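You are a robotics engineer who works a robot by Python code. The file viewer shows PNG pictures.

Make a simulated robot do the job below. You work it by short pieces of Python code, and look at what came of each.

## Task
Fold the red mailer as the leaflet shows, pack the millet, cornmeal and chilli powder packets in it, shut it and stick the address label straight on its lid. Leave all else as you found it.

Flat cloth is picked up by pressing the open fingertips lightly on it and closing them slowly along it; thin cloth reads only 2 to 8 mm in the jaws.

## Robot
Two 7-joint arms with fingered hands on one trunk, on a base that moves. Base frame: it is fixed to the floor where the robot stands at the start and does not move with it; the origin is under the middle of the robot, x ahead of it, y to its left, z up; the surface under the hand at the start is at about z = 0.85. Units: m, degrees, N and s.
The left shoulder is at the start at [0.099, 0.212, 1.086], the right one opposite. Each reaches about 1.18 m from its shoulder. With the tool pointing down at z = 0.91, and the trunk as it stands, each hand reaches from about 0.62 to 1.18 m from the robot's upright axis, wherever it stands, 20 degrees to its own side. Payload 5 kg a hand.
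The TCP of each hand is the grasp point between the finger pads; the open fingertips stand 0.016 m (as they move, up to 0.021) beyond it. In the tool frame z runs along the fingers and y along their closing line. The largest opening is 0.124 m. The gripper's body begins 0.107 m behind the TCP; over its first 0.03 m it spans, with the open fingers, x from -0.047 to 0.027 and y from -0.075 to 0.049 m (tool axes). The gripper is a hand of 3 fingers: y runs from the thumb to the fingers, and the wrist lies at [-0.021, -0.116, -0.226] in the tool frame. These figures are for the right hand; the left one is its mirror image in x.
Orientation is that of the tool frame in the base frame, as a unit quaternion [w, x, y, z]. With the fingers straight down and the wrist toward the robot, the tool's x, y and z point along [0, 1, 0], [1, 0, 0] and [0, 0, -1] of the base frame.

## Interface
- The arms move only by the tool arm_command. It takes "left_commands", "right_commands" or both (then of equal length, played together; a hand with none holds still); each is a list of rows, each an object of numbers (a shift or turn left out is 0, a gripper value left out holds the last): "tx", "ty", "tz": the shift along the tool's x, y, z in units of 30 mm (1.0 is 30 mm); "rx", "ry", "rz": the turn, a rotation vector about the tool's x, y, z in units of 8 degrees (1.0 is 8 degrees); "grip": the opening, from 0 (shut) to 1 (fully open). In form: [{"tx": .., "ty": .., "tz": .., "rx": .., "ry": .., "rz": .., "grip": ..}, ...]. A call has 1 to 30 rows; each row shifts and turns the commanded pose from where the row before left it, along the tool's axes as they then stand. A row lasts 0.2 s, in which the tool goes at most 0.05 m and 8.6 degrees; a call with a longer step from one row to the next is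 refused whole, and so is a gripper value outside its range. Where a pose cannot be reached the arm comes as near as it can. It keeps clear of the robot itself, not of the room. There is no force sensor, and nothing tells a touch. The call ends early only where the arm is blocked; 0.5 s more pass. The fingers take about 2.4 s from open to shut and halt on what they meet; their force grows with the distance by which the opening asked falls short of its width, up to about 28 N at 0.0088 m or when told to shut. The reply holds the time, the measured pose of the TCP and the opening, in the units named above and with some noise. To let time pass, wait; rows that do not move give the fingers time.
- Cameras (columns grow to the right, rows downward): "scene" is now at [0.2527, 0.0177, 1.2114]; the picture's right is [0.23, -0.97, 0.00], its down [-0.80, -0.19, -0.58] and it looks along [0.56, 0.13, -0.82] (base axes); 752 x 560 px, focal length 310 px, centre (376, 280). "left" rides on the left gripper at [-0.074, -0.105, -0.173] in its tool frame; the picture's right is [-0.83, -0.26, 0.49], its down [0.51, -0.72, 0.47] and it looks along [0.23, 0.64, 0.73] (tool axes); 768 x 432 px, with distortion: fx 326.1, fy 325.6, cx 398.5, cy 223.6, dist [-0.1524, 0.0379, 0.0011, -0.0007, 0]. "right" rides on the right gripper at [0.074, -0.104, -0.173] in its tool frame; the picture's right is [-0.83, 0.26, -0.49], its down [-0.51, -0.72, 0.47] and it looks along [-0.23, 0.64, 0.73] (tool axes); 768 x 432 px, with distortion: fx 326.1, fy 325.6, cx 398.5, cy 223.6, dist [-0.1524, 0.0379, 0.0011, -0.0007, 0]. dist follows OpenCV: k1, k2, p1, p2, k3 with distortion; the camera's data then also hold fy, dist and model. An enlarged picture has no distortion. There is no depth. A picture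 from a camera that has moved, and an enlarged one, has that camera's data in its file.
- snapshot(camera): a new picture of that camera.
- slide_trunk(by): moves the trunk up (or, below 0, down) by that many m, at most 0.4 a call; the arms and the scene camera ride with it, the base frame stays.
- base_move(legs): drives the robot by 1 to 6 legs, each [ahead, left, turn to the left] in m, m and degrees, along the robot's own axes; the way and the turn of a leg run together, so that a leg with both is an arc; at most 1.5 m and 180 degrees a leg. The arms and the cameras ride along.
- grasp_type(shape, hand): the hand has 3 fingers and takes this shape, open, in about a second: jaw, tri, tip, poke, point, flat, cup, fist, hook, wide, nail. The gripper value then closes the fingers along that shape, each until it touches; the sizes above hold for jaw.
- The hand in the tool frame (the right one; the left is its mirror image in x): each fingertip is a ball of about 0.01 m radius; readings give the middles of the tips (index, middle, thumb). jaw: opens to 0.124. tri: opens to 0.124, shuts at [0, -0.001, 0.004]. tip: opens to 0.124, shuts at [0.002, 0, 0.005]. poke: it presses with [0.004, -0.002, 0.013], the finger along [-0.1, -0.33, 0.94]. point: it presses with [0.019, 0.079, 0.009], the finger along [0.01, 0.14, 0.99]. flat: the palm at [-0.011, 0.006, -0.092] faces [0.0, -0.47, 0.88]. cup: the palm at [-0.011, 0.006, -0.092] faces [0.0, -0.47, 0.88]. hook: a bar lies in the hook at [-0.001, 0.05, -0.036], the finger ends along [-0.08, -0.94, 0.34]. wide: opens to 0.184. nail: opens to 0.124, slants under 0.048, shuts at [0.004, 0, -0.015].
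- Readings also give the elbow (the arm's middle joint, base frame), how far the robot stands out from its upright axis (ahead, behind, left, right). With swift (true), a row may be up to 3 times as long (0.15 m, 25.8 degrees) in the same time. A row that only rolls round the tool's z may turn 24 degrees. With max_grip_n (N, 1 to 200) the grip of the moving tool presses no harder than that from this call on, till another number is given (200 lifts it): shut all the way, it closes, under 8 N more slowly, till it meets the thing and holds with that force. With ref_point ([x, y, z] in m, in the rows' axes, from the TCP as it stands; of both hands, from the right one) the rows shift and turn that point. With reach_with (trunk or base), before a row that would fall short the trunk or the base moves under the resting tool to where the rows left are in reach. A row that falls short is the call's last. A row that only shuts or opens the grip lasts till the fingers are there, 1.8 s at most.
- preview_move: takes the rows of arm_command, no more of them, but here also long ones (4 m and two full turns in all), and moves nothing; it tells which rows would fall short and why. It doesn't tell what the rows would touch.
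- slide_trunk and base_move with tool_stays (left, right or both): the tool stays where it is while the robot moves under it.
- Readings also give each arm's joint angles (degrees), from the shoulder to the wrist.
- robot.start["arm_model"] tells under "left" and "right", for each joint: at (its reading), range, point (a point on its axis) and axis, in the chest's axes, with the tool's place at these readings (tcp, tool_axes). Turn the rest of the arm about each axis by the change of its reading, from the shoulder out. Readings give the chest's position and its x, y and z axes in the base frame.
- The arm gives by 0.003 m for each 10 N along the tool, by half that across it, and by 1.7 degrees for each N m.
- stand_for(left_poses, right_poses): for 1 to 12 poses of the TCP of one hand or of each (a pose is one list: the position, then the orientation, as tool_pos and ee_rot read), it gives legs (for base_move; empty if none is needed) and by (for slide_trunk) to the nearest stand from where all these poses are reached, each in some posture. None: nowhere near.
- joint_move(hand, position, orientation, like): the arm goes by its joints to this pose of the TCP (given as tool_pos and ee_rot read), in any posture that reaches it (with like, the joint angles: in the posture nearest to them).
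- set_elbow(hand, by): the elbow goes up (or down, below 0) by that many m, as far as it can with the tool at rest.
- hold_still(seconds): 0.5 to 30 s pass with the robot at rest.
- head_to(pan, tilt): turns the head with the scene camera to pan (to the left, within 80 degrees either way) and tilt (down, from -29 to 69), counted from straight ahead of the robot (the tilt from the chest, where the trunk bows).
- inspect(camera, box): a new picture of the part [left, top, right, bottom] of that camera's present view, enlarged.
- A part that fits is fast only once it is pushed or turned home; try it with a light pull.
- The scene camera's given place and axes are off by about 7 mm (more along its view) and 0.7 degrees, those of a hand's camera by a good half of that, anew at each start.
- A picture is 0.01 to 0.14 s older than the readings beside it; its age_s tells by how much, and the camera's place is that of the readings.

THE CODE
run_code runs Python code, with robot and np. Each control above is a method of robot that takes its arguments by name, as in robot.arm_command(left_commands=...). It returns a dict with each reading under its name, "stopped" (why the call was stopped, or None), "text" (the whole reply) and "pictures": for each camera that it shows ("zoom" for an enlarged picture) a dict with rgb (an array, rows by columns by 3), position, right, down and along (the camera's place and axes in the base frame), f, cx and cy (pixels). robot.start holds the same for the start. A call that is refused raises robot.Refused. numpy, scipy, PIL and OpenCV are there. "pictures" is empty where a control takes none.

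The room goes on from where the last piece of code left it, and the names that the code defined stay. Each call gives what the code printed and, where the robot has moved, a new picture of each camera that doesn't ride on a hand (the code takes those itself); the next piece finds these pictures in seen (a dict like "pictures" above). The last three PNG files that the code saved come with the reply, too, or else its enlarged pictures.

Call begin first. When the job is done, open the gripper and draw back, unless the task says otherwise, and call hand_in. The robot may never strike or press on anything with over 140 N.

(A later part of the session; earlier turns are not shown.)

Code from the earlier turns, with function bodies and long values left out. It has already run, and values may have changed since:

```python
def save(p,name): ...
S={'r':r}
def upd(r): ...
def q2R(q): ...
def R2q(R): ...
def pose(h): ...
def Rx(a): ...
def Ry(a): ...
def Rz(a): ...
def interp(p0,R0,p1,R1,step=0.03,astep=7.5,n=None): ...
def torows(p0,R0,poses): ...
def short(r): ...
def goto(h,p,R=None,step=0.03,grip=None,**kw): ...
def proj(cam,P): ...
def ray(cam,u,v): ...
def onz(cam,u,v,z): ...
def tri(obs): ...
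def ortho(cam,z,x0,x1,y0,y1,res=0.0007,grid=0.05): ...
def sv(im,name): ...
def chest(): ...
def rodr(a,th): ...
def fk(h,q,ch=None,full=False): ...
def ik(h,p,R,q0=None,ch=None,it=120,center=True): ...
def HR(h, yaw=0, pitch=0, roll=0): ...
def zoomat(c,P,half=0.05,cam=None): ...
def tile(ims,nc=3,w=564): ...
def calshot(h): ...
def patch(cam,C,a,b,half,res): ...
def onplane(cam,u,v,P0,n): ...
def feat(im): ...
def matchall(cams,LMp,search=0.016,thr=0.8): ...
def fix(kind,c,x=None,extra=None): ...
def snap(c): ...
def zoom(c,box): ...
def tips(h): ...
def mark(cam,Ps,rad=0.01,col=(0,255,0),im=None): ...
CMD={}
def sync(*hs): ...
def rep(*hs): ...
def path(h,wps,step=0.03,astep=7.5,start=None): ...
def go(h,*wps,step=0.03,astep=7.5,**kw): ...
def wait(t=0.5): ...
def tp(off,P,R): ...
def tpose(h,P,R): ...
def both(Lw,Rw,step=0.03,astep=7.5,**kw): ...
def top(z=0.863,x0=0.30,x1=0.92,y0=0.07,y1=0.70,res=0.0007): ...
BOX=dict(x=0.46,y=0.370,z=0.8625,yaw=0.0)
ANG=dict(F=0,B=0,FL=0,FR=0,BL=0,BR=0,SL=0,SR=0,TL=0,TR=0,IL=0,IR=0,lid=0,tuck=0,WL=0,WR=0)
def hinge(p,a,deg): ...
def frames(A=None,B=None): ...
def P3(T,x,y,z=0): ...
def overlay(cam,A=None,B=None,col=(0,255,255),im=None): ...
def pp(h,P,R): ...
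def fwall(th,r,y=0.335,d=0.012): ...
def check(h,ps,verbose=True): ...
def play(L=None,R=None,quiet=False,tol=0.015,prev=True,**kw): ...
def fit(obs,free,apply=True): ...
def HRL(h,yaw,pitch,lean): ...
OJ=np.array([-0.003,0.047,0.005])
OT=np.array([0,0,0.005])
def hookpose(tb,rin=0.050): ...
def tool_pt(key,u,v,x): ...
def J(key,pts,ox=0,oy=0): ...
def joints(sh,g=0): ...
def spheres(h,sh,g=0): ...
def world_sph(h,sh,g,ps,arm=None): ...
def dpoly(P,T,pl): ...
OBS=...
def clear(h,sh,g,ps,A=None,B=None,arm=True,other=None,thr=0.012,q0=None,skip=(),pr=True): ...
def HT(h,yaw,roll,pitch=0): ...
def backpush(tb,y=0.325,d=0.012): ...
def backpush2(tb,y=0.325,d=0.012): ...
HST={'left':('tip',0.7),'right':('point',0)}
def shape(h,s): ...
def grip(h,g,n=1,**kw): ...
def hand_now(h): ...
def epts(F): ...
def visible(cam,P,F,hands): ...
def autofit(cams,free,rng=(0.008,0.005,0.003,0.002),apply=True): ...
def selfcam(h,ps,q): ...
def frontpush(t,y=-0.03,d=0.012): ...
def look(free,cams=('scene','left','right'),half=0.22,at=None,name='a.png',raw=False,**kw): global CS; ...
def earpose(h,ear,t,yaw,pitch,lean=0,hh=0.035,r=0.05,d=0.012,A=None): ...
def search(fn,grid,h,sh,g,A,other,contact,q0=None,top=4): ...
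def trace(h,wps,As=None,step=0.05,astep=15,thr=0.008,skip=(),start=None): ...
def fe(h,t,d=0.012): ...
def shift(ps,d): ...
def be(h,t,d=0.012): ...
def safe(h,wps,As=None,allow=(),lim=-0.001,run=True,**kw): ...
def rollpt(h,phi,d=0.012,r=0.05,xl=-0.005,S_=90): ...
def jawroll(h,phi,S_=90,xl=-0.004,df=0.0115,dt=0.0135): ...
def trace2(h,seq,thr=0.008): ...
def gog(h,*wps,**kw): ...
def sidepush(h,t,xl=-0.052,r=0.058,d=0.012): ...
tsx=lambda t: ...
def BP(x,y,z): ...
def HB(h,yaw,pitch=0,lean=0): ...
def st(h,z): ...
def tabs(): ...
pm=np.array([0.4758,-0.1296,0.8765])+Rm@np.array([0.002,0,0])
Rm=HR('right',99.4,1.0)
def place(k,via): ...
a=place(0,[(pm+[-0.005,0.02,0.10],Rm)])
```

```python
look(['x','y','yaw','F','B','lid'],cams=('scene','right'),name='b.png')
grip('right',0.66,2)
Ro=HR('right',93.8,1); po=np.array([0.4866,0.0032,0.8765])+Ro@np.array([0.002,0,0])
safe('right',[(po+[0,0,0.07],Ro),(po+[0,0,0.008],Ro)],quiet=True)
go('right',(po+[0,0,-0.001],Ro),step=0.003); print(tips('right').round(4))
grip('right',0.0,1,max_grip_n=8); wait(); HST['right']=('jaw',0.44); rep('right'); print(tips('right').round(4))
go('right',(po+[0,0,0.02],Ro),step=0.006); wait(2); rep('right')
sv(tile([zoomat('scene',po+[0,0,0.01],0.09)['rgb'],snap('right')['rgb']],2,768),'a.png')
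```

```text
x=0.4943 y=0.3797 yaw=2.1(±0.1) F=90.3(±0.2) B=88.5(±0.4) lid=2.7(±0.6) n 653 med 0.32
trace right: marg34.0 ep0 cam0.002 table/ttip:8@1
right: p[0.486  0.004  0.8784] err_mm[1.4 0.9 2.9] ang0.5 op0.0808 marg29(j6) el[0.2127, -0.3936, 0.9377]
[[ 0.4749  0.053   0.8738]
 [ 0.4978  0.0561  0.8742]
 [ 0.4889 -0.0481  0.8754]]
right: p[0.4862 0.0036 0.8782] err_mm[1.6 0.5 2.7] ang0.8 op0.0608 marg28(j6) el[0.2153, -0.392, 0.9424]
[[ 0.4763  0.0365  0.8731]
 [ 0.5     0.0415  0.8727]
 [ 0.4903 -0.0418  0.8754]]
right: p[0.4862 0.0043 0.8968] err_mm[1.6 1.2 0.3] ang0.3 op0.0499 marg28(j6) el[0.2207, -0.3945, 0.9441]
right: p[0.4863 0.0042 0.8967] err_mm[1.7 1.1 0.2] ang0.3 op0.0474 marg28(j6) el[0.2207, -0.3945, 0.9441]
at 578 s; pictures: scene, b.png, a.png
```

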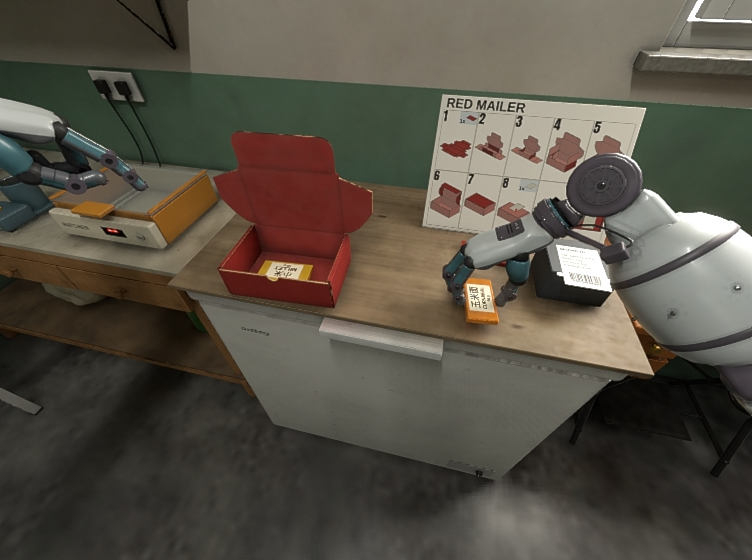

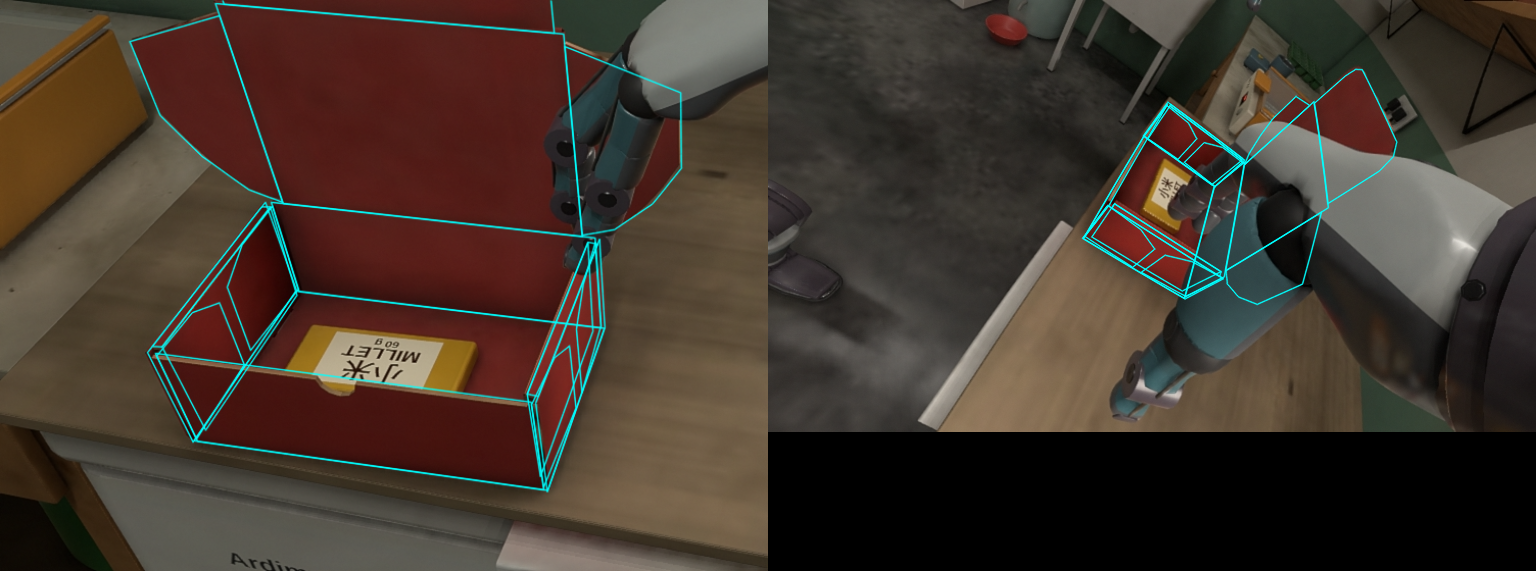

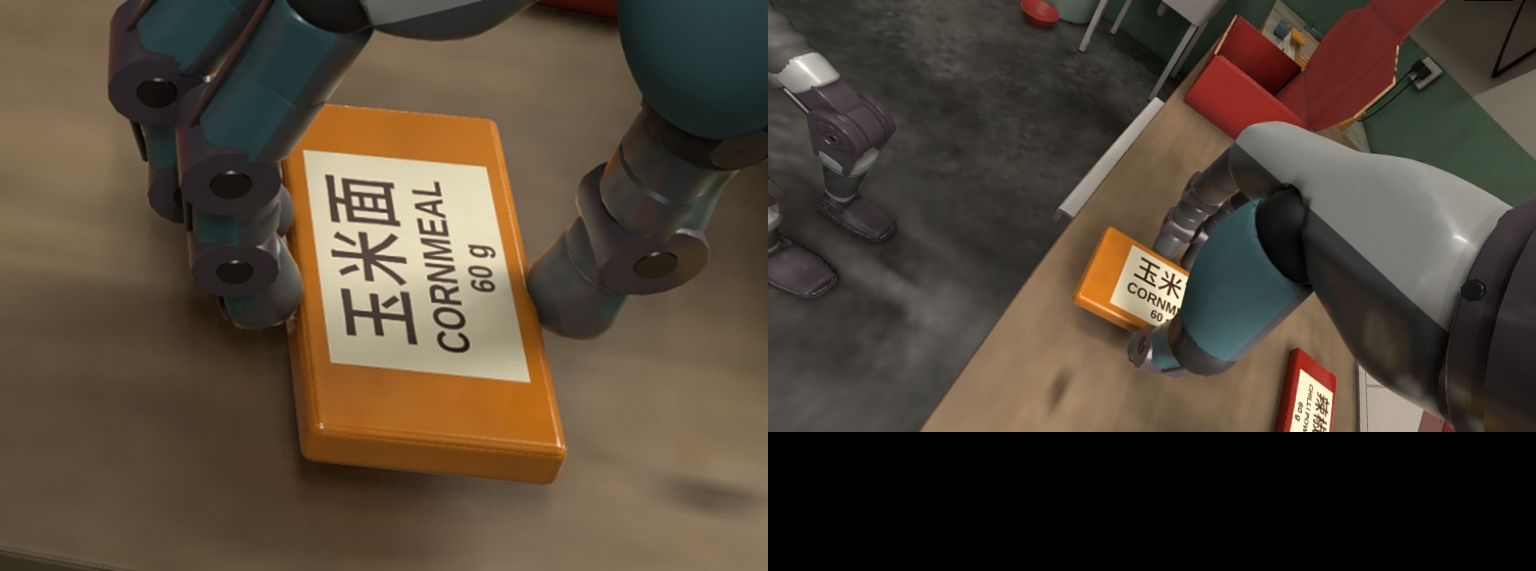

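```python
go('right',(po+[0,0,0.005],Ro),step=0.005); print(tips('right').round(4))
grip('right',0.58,2); rep('right'); print(tips('right').round(4))
z=zoomat('scene',po,0.07); sv(tile([mark(z,tips('right')),snap('right')['rgb']],2,768),'a.png')
```

```text
right: p[0.4866 0.0033 0.8821] err_mm[2.  0.2 0.6] ang0.3 op0.0471 marg28(j6) el[0.2122, -0.3919, 0.9414]
[[ 0.4763  0.033   0.8771]
 [ 0.5008  0.0349  0.8777]
 [ 0.4901 -0.0391  0.8771]]
right: p[0.4865 0.0034 0.8821] err_mm[1.9 0.3 0.6] ang0.3 op0.0734 marg28(j6) el[0.2122, -0.3919, 0.9414]
[[ 0.4752  0.0475  0.8774]
 [ 0.5003  0.0493  0.8781]
 [ 0.4893 -0.0431  0.8781]]
at 581 s; pictures: scene, a.png
```

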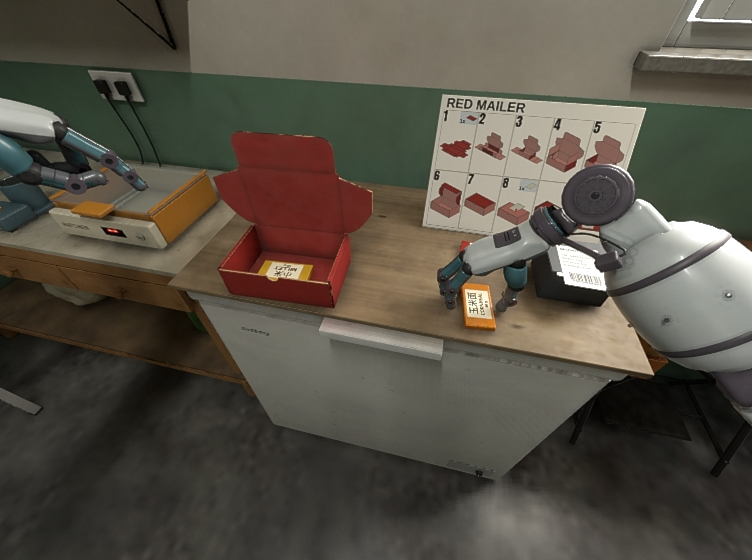

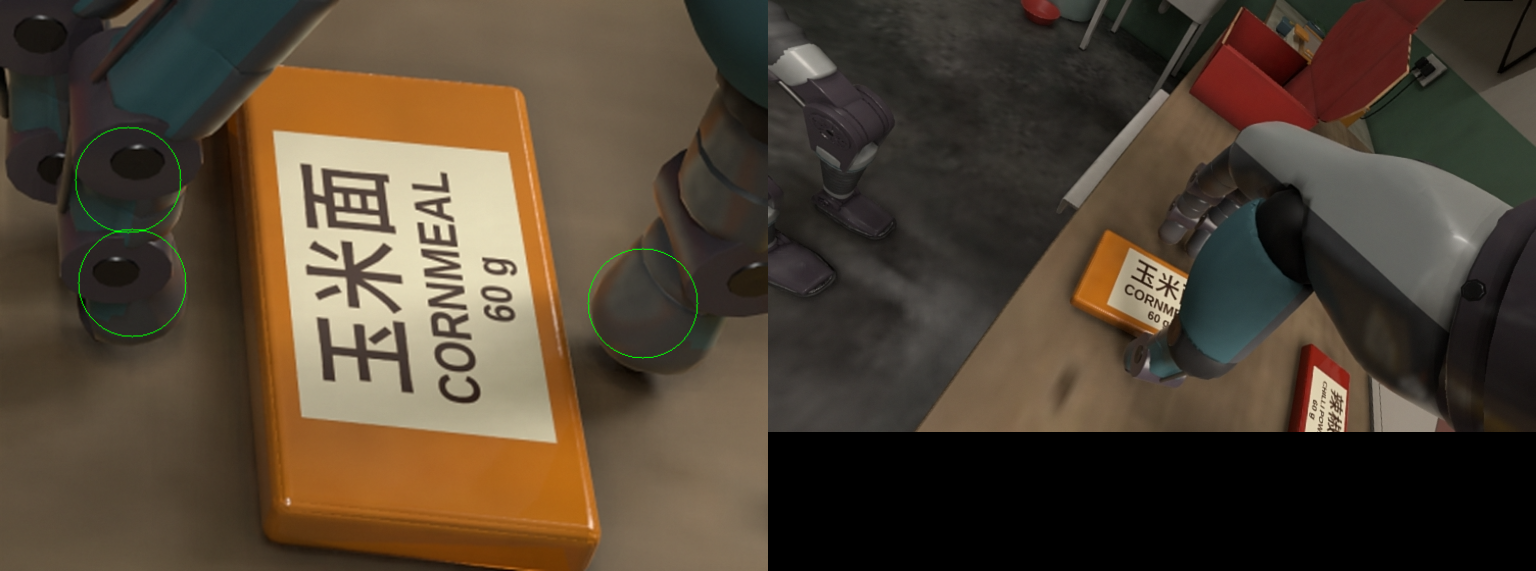

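```python
Ro=HR('right',93.8,-0.3); po=np.array([0.4846,0.0008,0.8778])
go('right',(po,Ro),step=0.002); print(tips('right').round(4))
grip('right',0.0,1,max_grip_n=14); wait(); rep('right'); print(tips('right').round(4))
go('right',(po+[0,0,0.012],Ro),step=0.004)
for i in range(3): wait(1.5); print(S['r']['right_opening'])
z=zoomat('scene',po+[0,0,0.01],0.07); sv(tile([z['rgb'],snap('right')['rgb']],2,768),'a.png')
```

```text
right: p[0.4862 0.0015 0.8784] err_mm[1.6 0.7 0.6] ang0.1 op0.0719 marg28(j6) el[0.2139, -0.3939, 0.9434]
[[ 0.4748  0.0454  0.8729]
 [ 0.4998  0.0474  0.8736]
 [ 0.4893 -0.0453  0.8753]]
right: p[0.4863 0.0017 0.8785] err_mm[1.7 0.9 0.7] ang0.1 op0.0487 marg28(j6) el[0.2139, -0.3939, 0.9434]
[[ 0.4757  0.0342  0.8733]
 [ 0.5001  0.037   0.8733]
 [ 0.4888 -0.0357  0.8752]]
right: p[0.485  0.0022 0.8905] err_mm[0.4 1.4 0.7] ang0.1 op0.0492 marg27(j6) el[0.2174, -0.3936, 0.9431]
0.0492
0.0494
0.0494
at 590 s; pictures: scene, a.png
```

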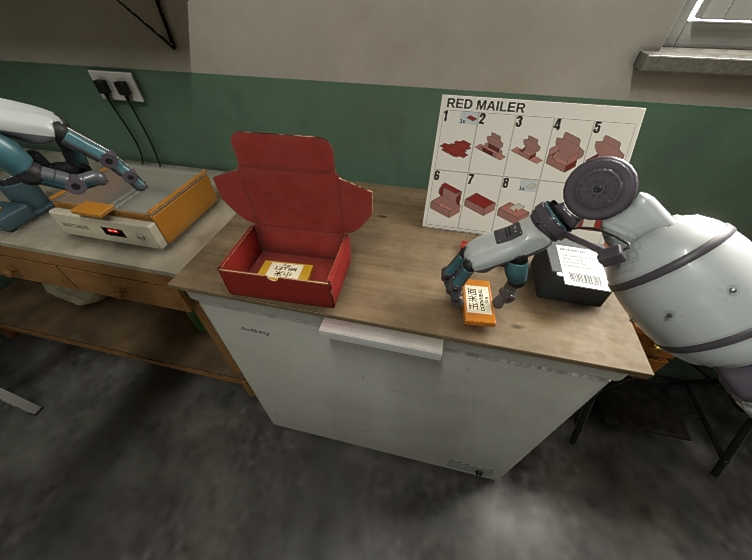

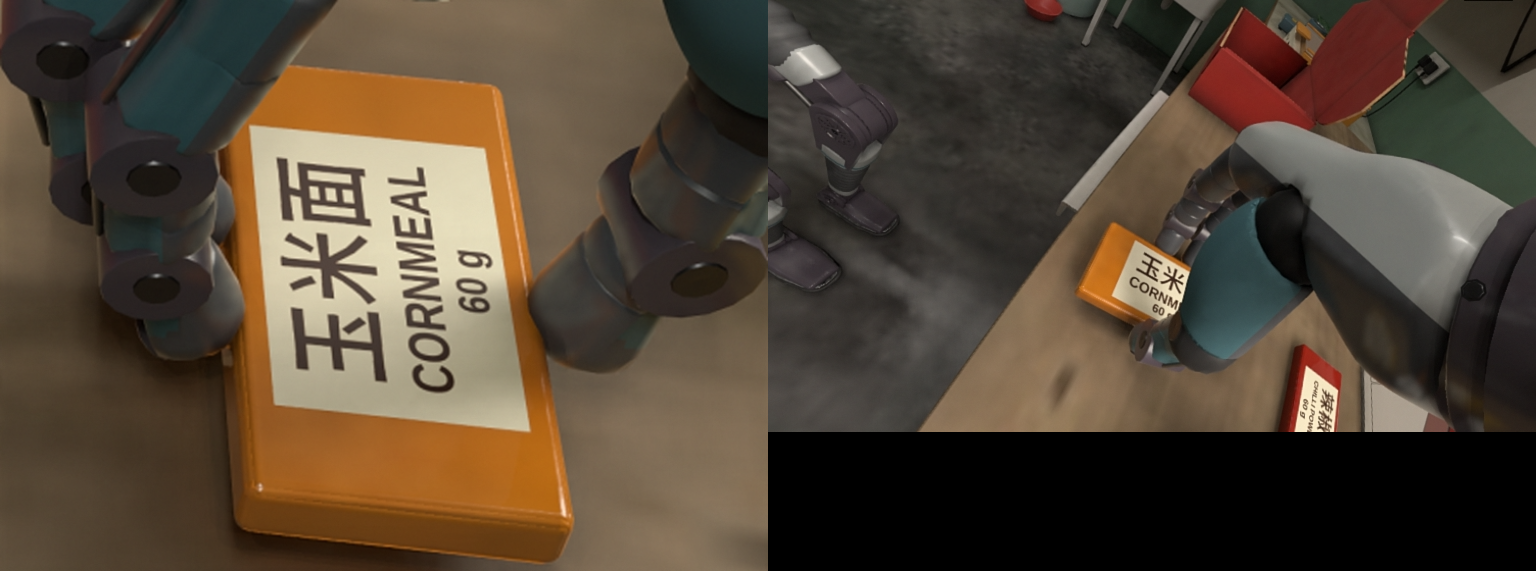

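```python
def place(k,via):
    Rp=HB('right',90,-0.3,1.5); pl=BP(0.002,0.0,0); pl[2]=0.8785+0.002+0.0142*k+0.0005
    safe('right',via+[(BP(-0.012,-0.2,0.11),Rp),(BP(-0.004,0,0.11),Rp),(pl+[0,0,0.012],Rp)],step=0.025,astep=6,lim=-0.003)
    print('open',S['r']['right_opening'])
    go('right',(pl+[0,0,0.003],Rp),step=0.004)
    if pose('right')[0][2]-CMD['right'][0][2]<0.002: go('right',(pl,Rp),step=0.003)
    a=zoomat('scene',BP(0,0,0.05),0.16)['rgb']
    grip('right',0.62,2)
    safe('right',[(BP(-0.008,-0.002,0.12),Rp),(BP(-0.02,-0.2,0.14),Rp)],lim=-0.004,quiet=True)
    return a
a=place(1,[(np.array([0.485,0.12,0.90]),Ro)])
wait(); cs=zoomat('scene',BP(0,0,0.05),0.16)
sv(tile([a,cs['rgb'],snap('right')['rgb']],2,768),'a.png')
```

```text
trace right: marg31.0 ep0 cam-0.003 tuck/wrist:1@3
right: p[0.4984 0.38   0.9068] err_mm[ 2.1  0.3 -0.4] ang0.3 op0.0497 marg24(j2) el[0.3336, -0.1014, 0.97]
open 0.0497
right: p[0.4974 0.3811 0.8977] err_mm[ 1.1  1.4 -0.5] ang0.3 op0.0497 marg25(j2) el[0.3306, -0.1056, 0.9647]
right: p[0.4967 0.3796 0.8941] err_mm[ 0.4 -0.1 -1.1] ang0.4 op0.0497 marg25(j2) el[0.3304, -0.1061, 0.9627]
trace right: marg28.0 ep0 cam0.027
at 600 s; pictures: scene, a.png
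```

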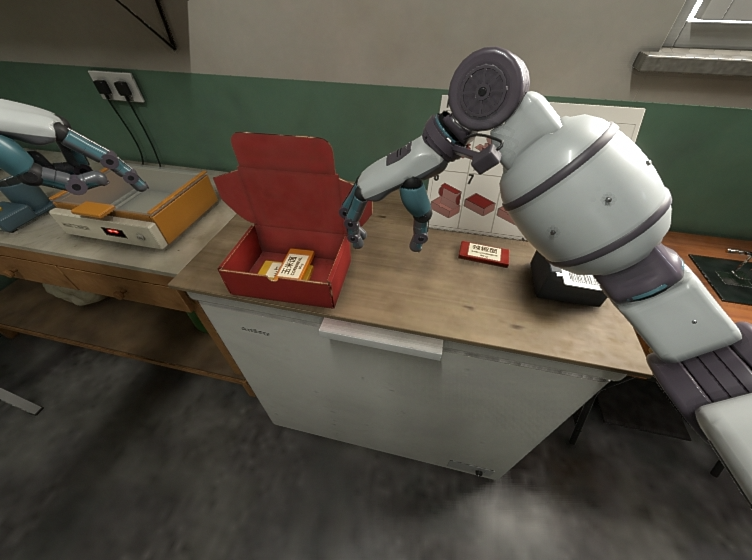

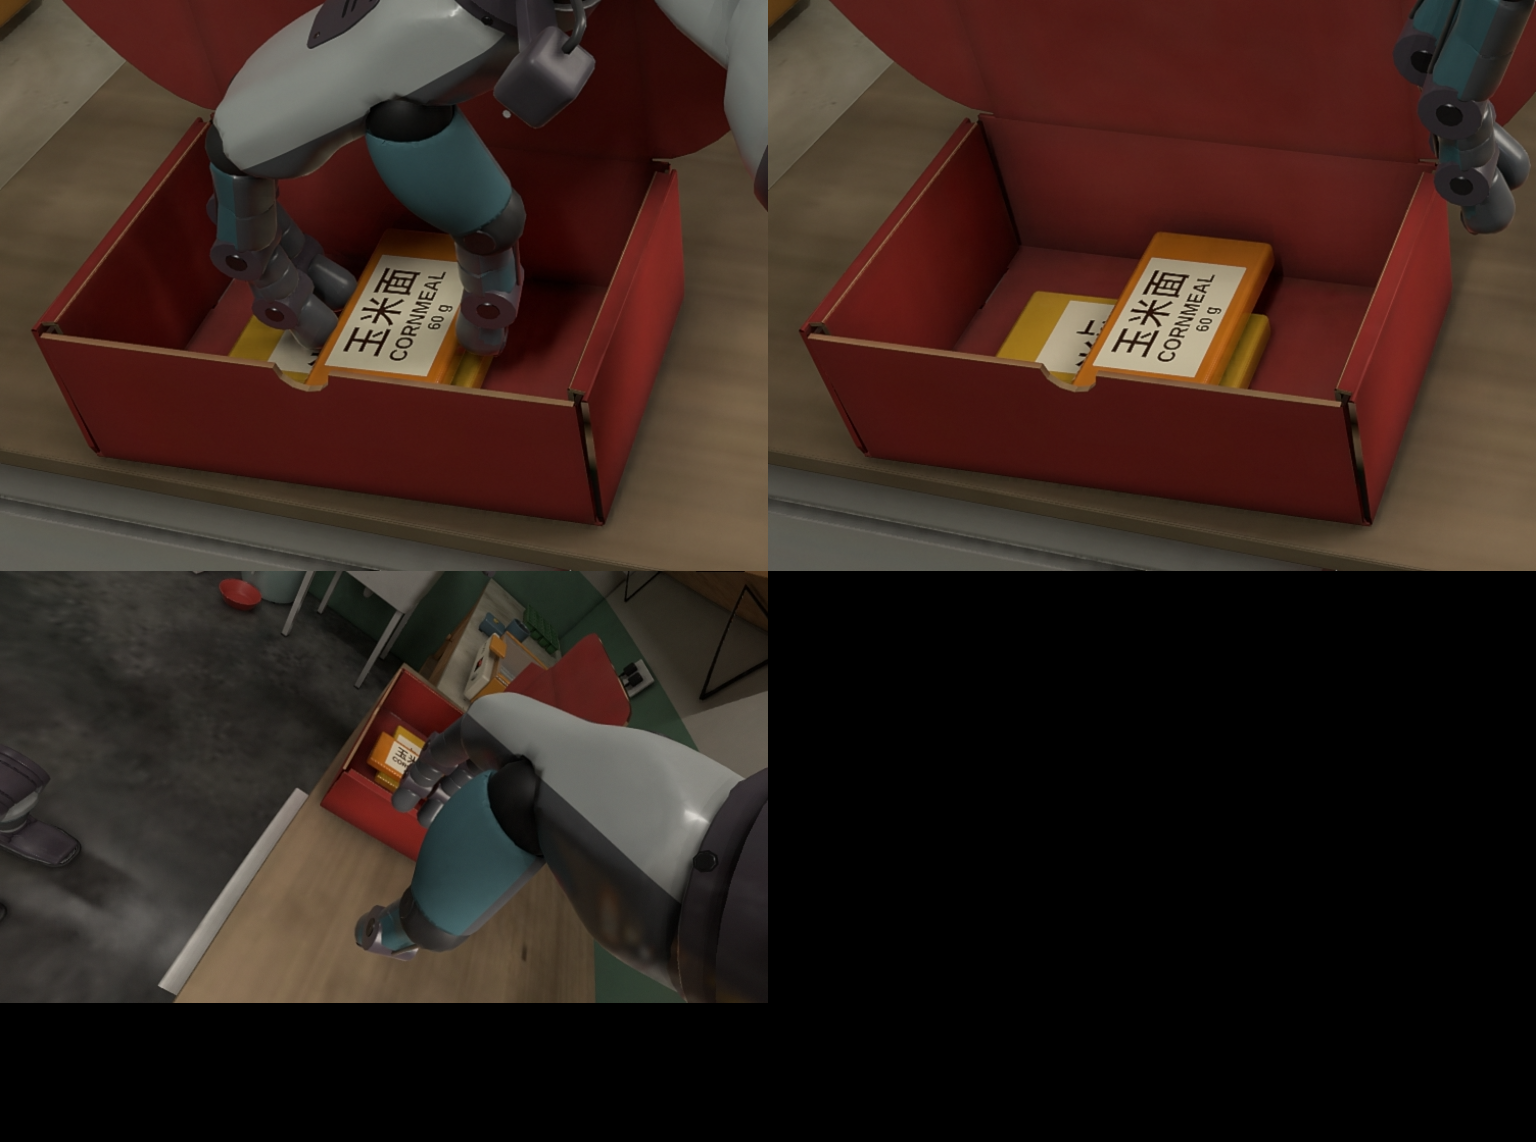

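```python
look(['x','y','yaw'],cams=('scene','right'),name='b.png')
Rc=HR('right',-5.3,-0.3); pc=np.array([0.650,-0.020,0.8778])+Rc@np.array([0.002,-0.001,0])
safe('right',[([0.52,0.08,1.0],HR('right',50,0)),(pc+[0,0,0.07],Rc),(pc+[0,0,0.008],Rc)],quiet=True)
wait(); print(tips('right').round(4))
e_=pose('right')[0]-CMD['right'][0]; pc2=pc-e_+[0,0,0.0006]; print(e_)
go('right',(pc2,Rc),step=0.003); print(tips('right').round(4))
grip('right',0.0,1,max_grip_n=14); wait(); HST['right']=('jaw',0.44); rep('right'); print(tips('right').round(4))
go('right',(pc2+[0,0,0.012],Rc),step=0.004)
for i in range(2): wait(1.5); print(S['r']['right_opening'])
z=zoomat('scene',pc+[0,0,0.01],0.08); sv(tile([z['rgb'],snap('right')['rgb']],2,768),'a.png')
```

```text
x=0.4941 y=0.3791 yaw=2.0(±0.1) n 668 med 0.29
trace right: marg31.0 ep0 cam0.027 
[[ 0.7009 -0.0115  0.8813]
 [ 0.6988 -0.0365  0.8818]
 [ 0.6033 -0.0117  0.883 ]]
[0.00281097 0.00201618 0.00119476]
right: p[ 0.6471 -0.0184  0.8782] err_mm[0.7 1.5 1. ] ang0.3 op0.0758 marg23(j6) el[0.2558, -0.3354, 0.942]
[[ 0.696  -0.014   0.8725]
 [ 0.6933 -0.0376  0.8729]
 [ 0.5984 -0.0142  0.8742]]
right: p[ 0.6471 -0.0184  0.8779] err_mm[0.7 1.5 0.7] ang0.3 op0.0501 marg23(j6) el[0.2558, -0.3354, 0.942]
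[[ 0.6813 -0.0128  0.873 ]
 [ 0.6795 -0.0372  0.8729]
 [ 0.6099 -0.0145  0.8744]]
right: p[ 0.6481 -0.0183  0.8899] err_mm[1.7 1.6 0.7] ang0.3 op0.0496 marg22(j6) el[0.2612, -0.3324, 0.9457]
0.0496
0.0496
at 612 s; pictures: scene, b.png, a.png
```

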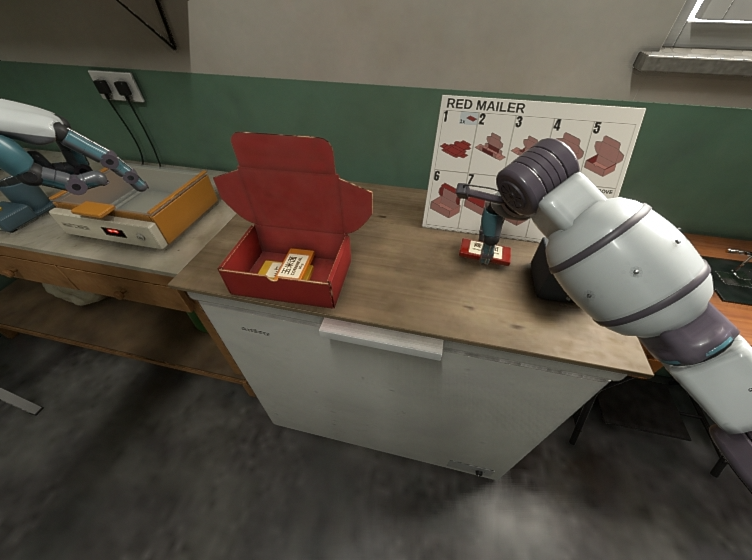

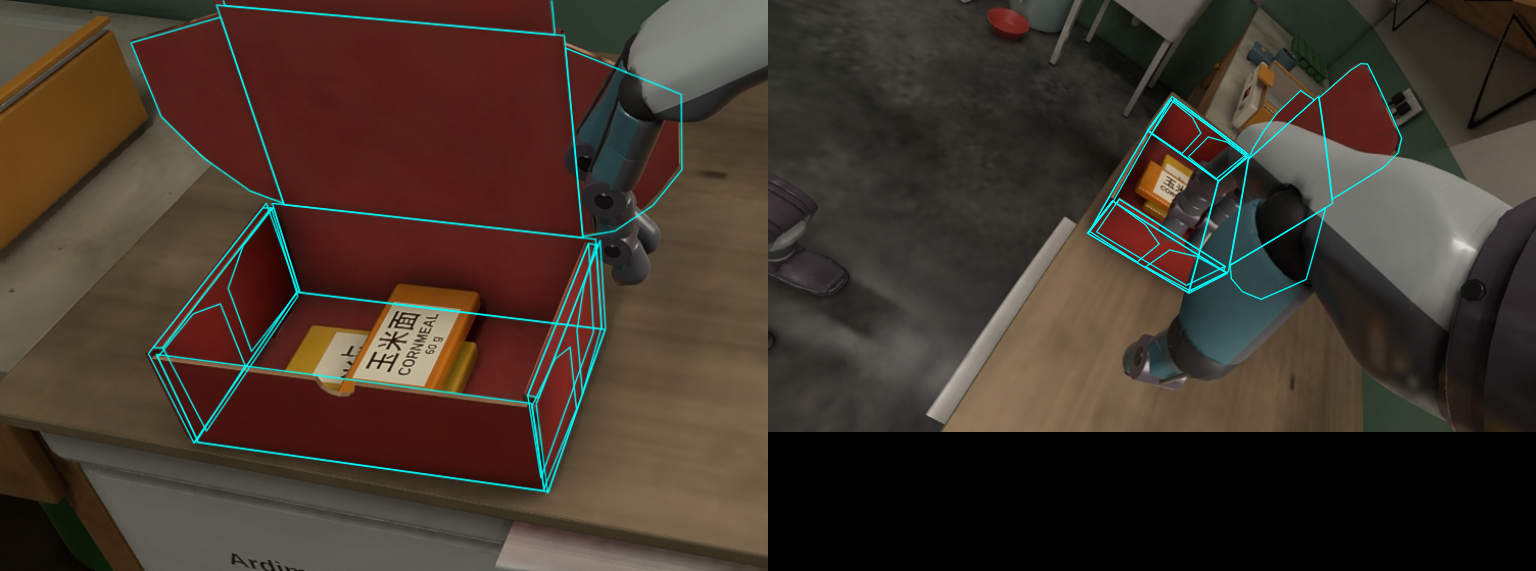

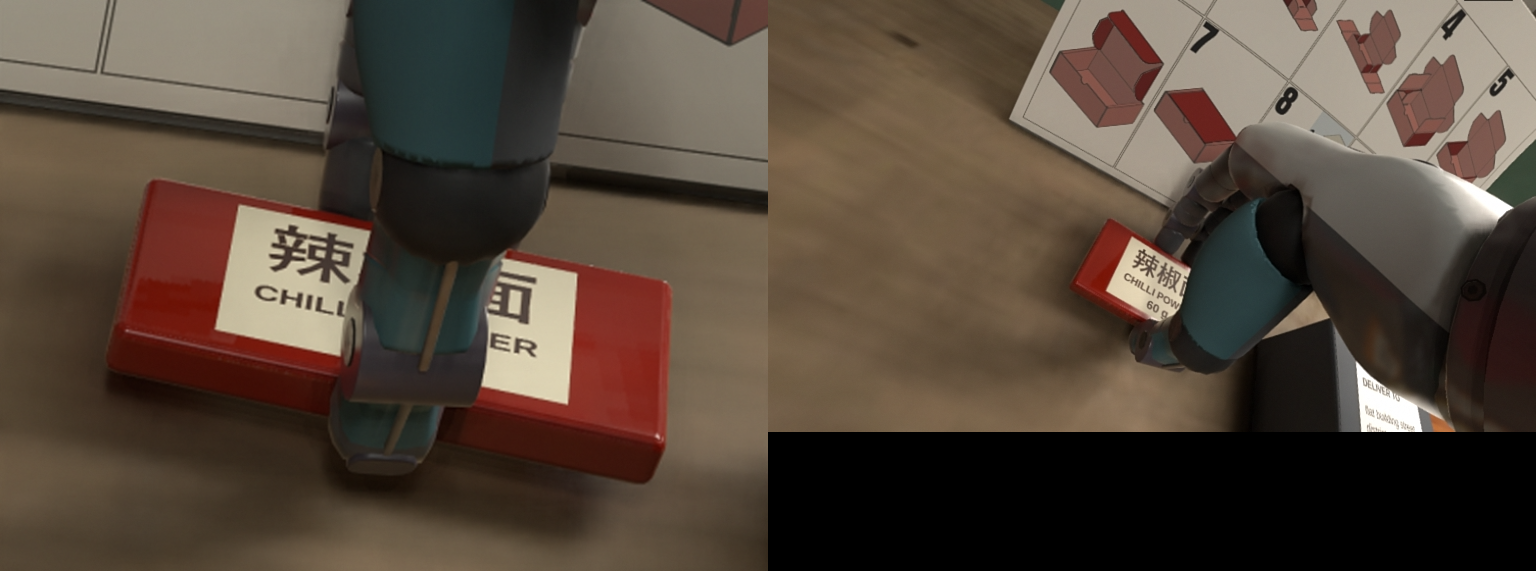

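```python
a=place(2,[(np.array([0.60,0.02,0.905]),HR('right',20,-0.3)),(np.array([0.50,0.12,0.91]),HR('right',90,-0.3))])
go('right',(BP(-0.06,-0.12,0.17),HB('right',70,0,0)),quiet=True)
wait(); cs=zoomat('scene',BP(0,0,0.05),0.16); cr=snap('right')
autofit([cs,cr],['x','y','yaw','F','B','lid'])
sv(tile([a,cs['rgb'],overlay(cr),ortho(cr,0.905,0.40,0.60,0.24,0.52,res=0.0004,grid=0.02)],2,768),'a.png')
```

```text
trace right: marg30.0 ep0 cam0.024 tuck/wrist:4@4
right: p[0.4962 0.3797 0.9205] err_mm[ 0.1  0.6 -0.9] ang0.4 op0.0001 marg26(j2) el[0.3412, -0.112, 0.9919]
open 0.0001
right: p[0.4969 0.3808 0.912 ] err_mm[ 0.8  1.7 -0.4] ang0.4 op0.0001 marg26(j2) el[0.3417, -0.109, 0.9862]
right: p[0.4979 0.3793 0.908 ] err_mm[ 1.8  0.2 -1.4] ang0.3 op0.0001 marg26(j2) el[0.3413, -0.1117, 0.9851]
trace right: marg29.0 ep0 cam0.025 
x=0.4939 y=0.3792 yaw=2.3(±0.1) F=90.2(±0.2) B=87.6(±0.4) lid=4.8(±0.6) n 591 med 0.24
at 627 s; pictures: scene, a.png
```

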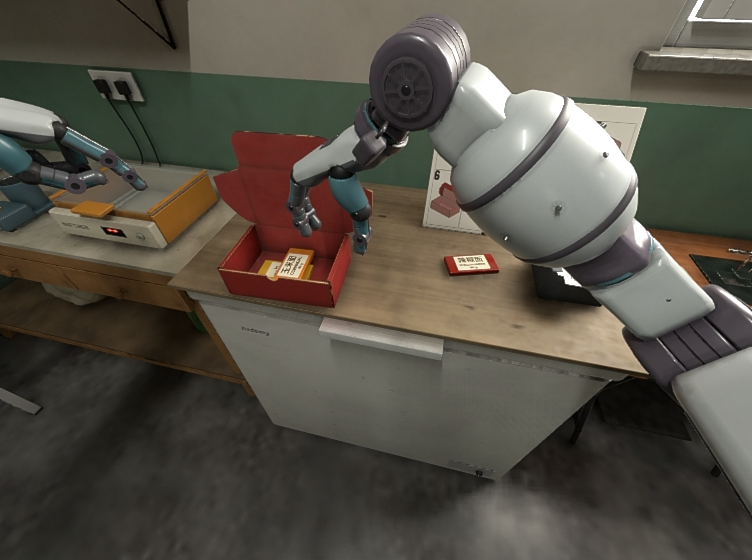

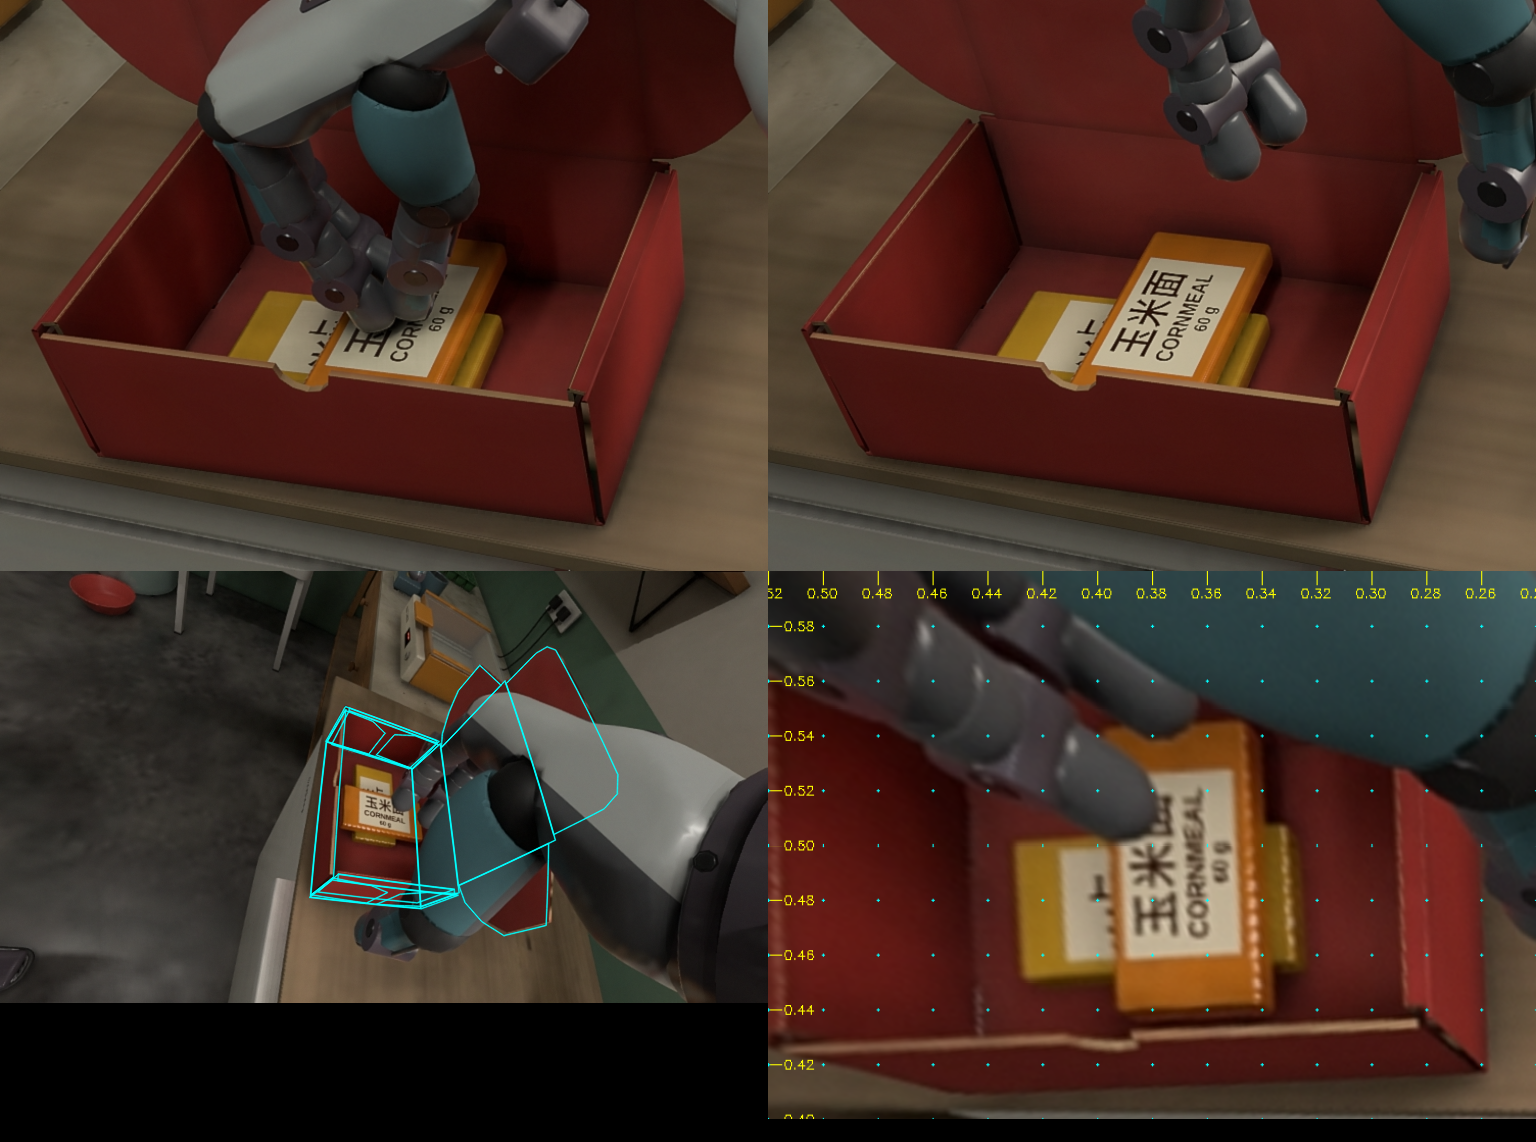

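```python
go('right',([0.47,0.10,1.03],HR('right',50,0)),([0.52,-0.10,1.08],HR('right',25,0)),quiet=True); wait()
cr=snap('right'); cs=zoomat('scene',[0.53,0.0,0.87],0.2)
sv(np.hstack([ortho(cs,0.875,0.38,0.70,-0.14,0.16,res=0.0004,grid=0.02),ortho(cr,0.875,0.38,0.70,-0.14,0.16,res=0.0004,grid=0.02)]),'a.png')
sv(ortho(cr,0.861,0.36,0.48,-0.14,0.16,res=0.0004,grid=0.02),'b.png')
```

```text
at 631 s; pictures: scene, a.png, b.png
```

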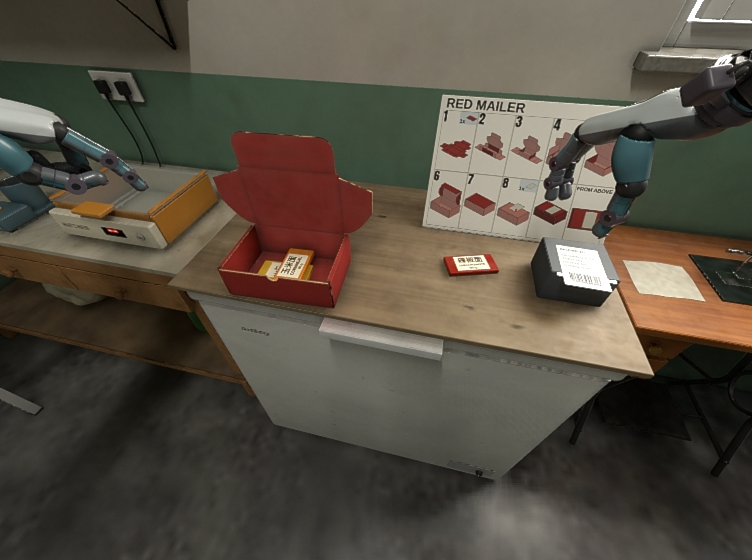

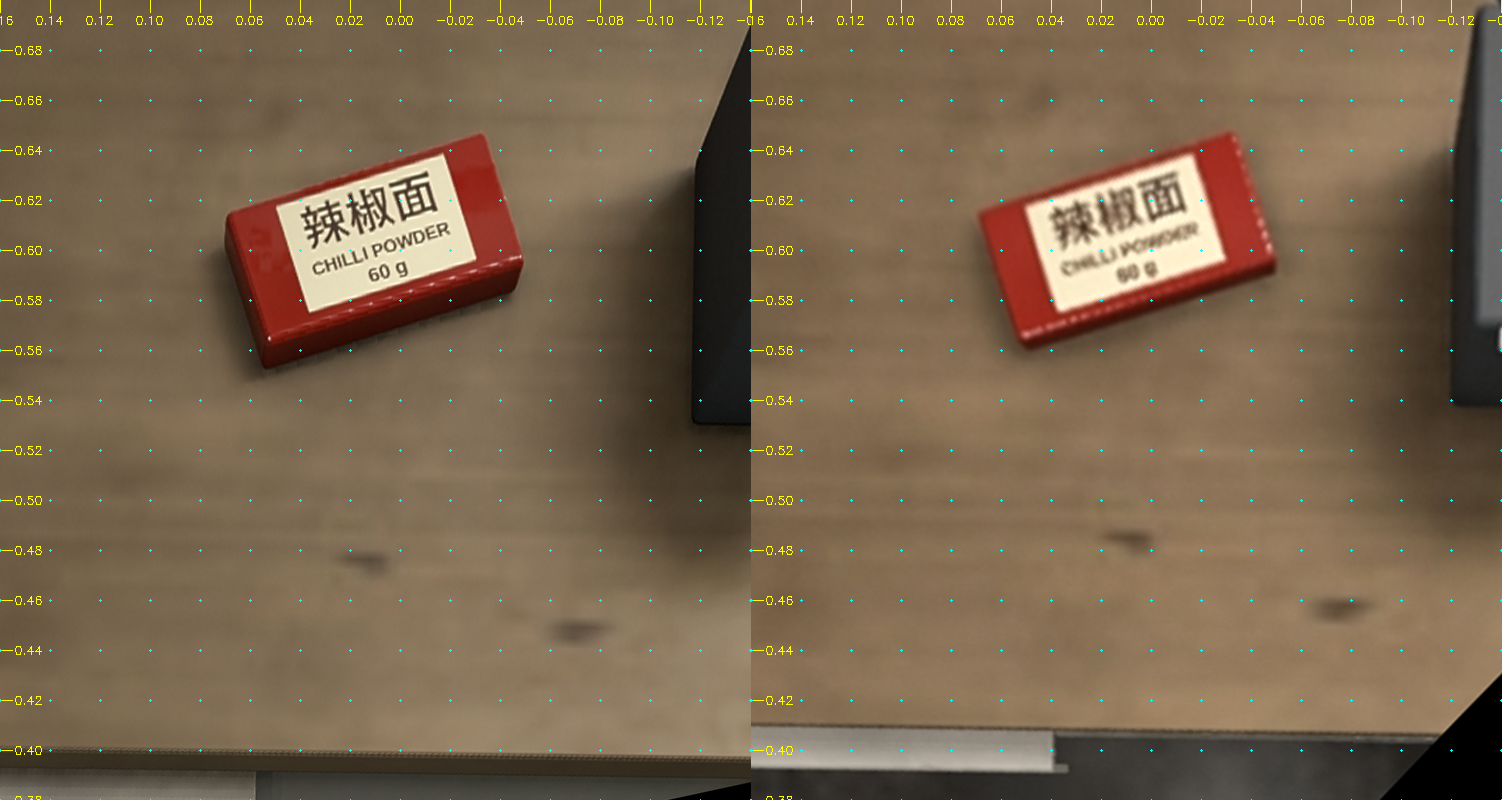

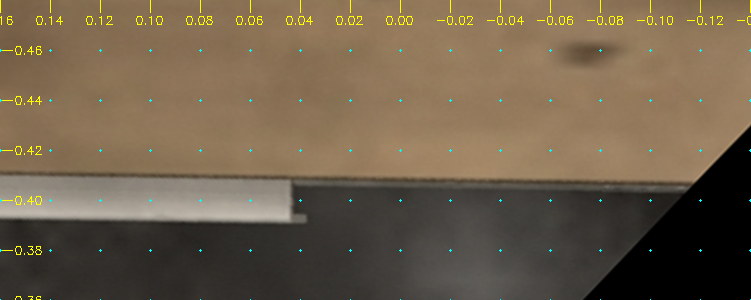

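```python
rep()
print(BOX,ANG)
```

```text
left: p[0.3798 0.6312 1.0794] err_mm[-0.5  0.  -1.7] ang0.0 op0.0002 marg33(j4) el[-0.1604, 0.7678, 1.2757]
right: p[ 0.5208 -0.0992  1.082 ] err_mm[0.8 0.8 2. ] ang0.2 op0.0757 marg21(j6) el[0.2131, -0.462, 1.0506]
{'x': 0.49387425501611987, 'y': 0.37923510607969224, 'z': 0.8625, 'yaw': 2.268281131531897} {'F': 90.20410481697654, 'B': 87.60656766256096, 'FL': 88.26714178049806, 'FR': 87.89083159232455, 'BL': 87.76044193108817, 'BR': 86.91172166156696, 'SL': 89.0687132562056, 'SR': 89.45068572465541, 'TL': 85, 'TR': 85, 'IL': 96, 'IR': 95, 'lid': 4.789907740689503, 'tuck': -0.7282437808591277, 'WL': 0, 'WR': 0}
at 631 s; pictures: none, as the robot has not moved
```

```python
print(OT,OJ,OBS,HST)
c=snap('right');s=snap('scene')
sv(tile([c['rgb'],s['rgb']],2,768),'a.png')
```

```text
[0.    0.    0.005] [-0.003  0.047  0.005] {'table': ([0.412, -0.29, 0.6], [0.93, 0.63, 0.861]), 'handle': ([0.393, 0.05, 0.79], [0.42, 0.3, 0.834]), 'bench': ([0.46, 0.66, 0.6], [0.93, 2, 0.84]), 'orange': ([0.5, 0.75, 0.8], [0.86, 1.1, 0.94]), 'printer': ([0.538, -0.245, 0.8], [0.66, -0.112, 0.936]), 'wall': ([0.935, -2, 0], [1.2, 2, 2]), 'sew': ([0.45, -1.3, 0.5], [0.93, -0.3, 0.85]), 'label': ([0.51, -0.215, 0.925], [0.62, -0.13, 0.94])} {'left': ('point', 0), 'right': ('jaw', 0.62)}
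at 631 s; pictures: a.png
```

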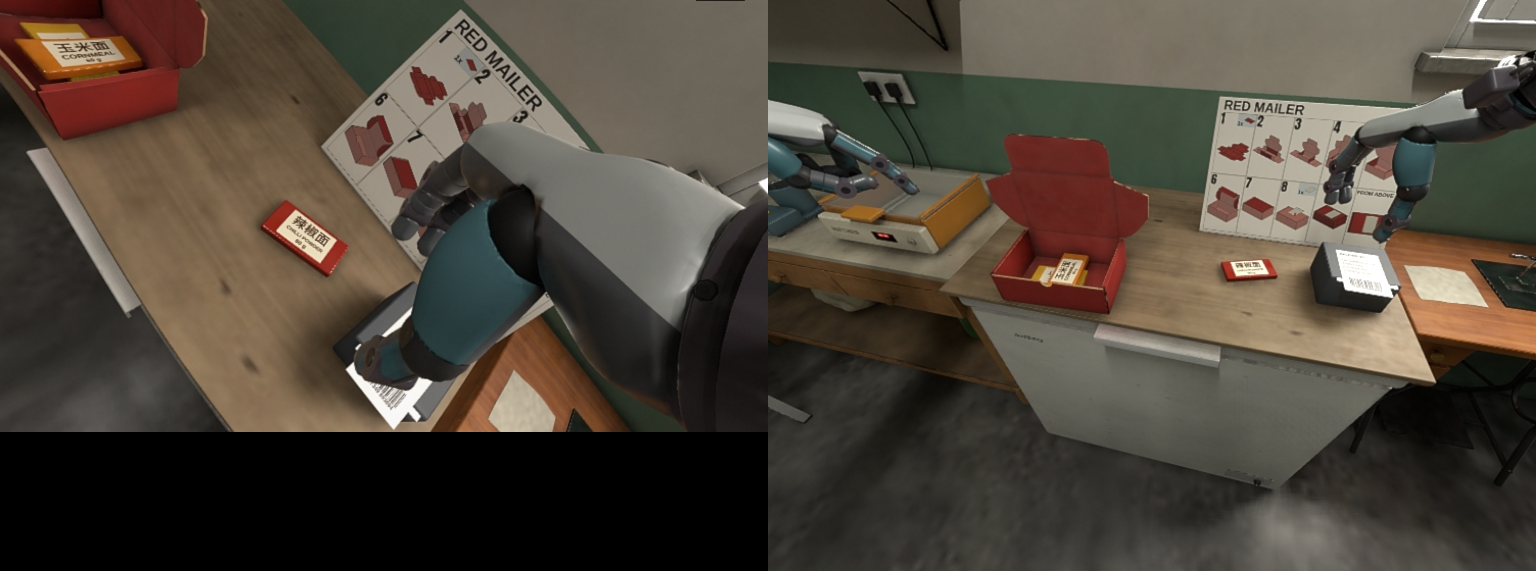

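```python
Rc=HR('right',17.5,-0.3)
safe('right',[((0.60,0.01,1.0),Rc),((0.605,0.010,0.93),Rc)])
c=snap('right');s=zoomat('scene',(0.605,0.01,0.875),0.1)
sv(tile([ortho(c,0.875,0.52,0.70,-0.09,0.11,0.0003,0.02),ortho(s,0.875,0.52,0.70,-0.09,0.11,0.0003,0.02)],2,700),'a.png')
print(tips('right'))
```

```text
trace right: marg28.0 ep0 cam0.034 
right: p[0.6071 0.0111 0.9315] err_mm[2.1 1.1 1.5] ang0.2 op0.0757 marg29(j6) el[0.2589, -0.3701, 0.9836]
[[ 0.65018866  0.03395305  0.92653661]
 [ 0.6574908   0.01087931  0.92612238]
 [ 0.56121872 -0.004379    0.92883747]]
at 633 s; pictures: scene, a.png
```

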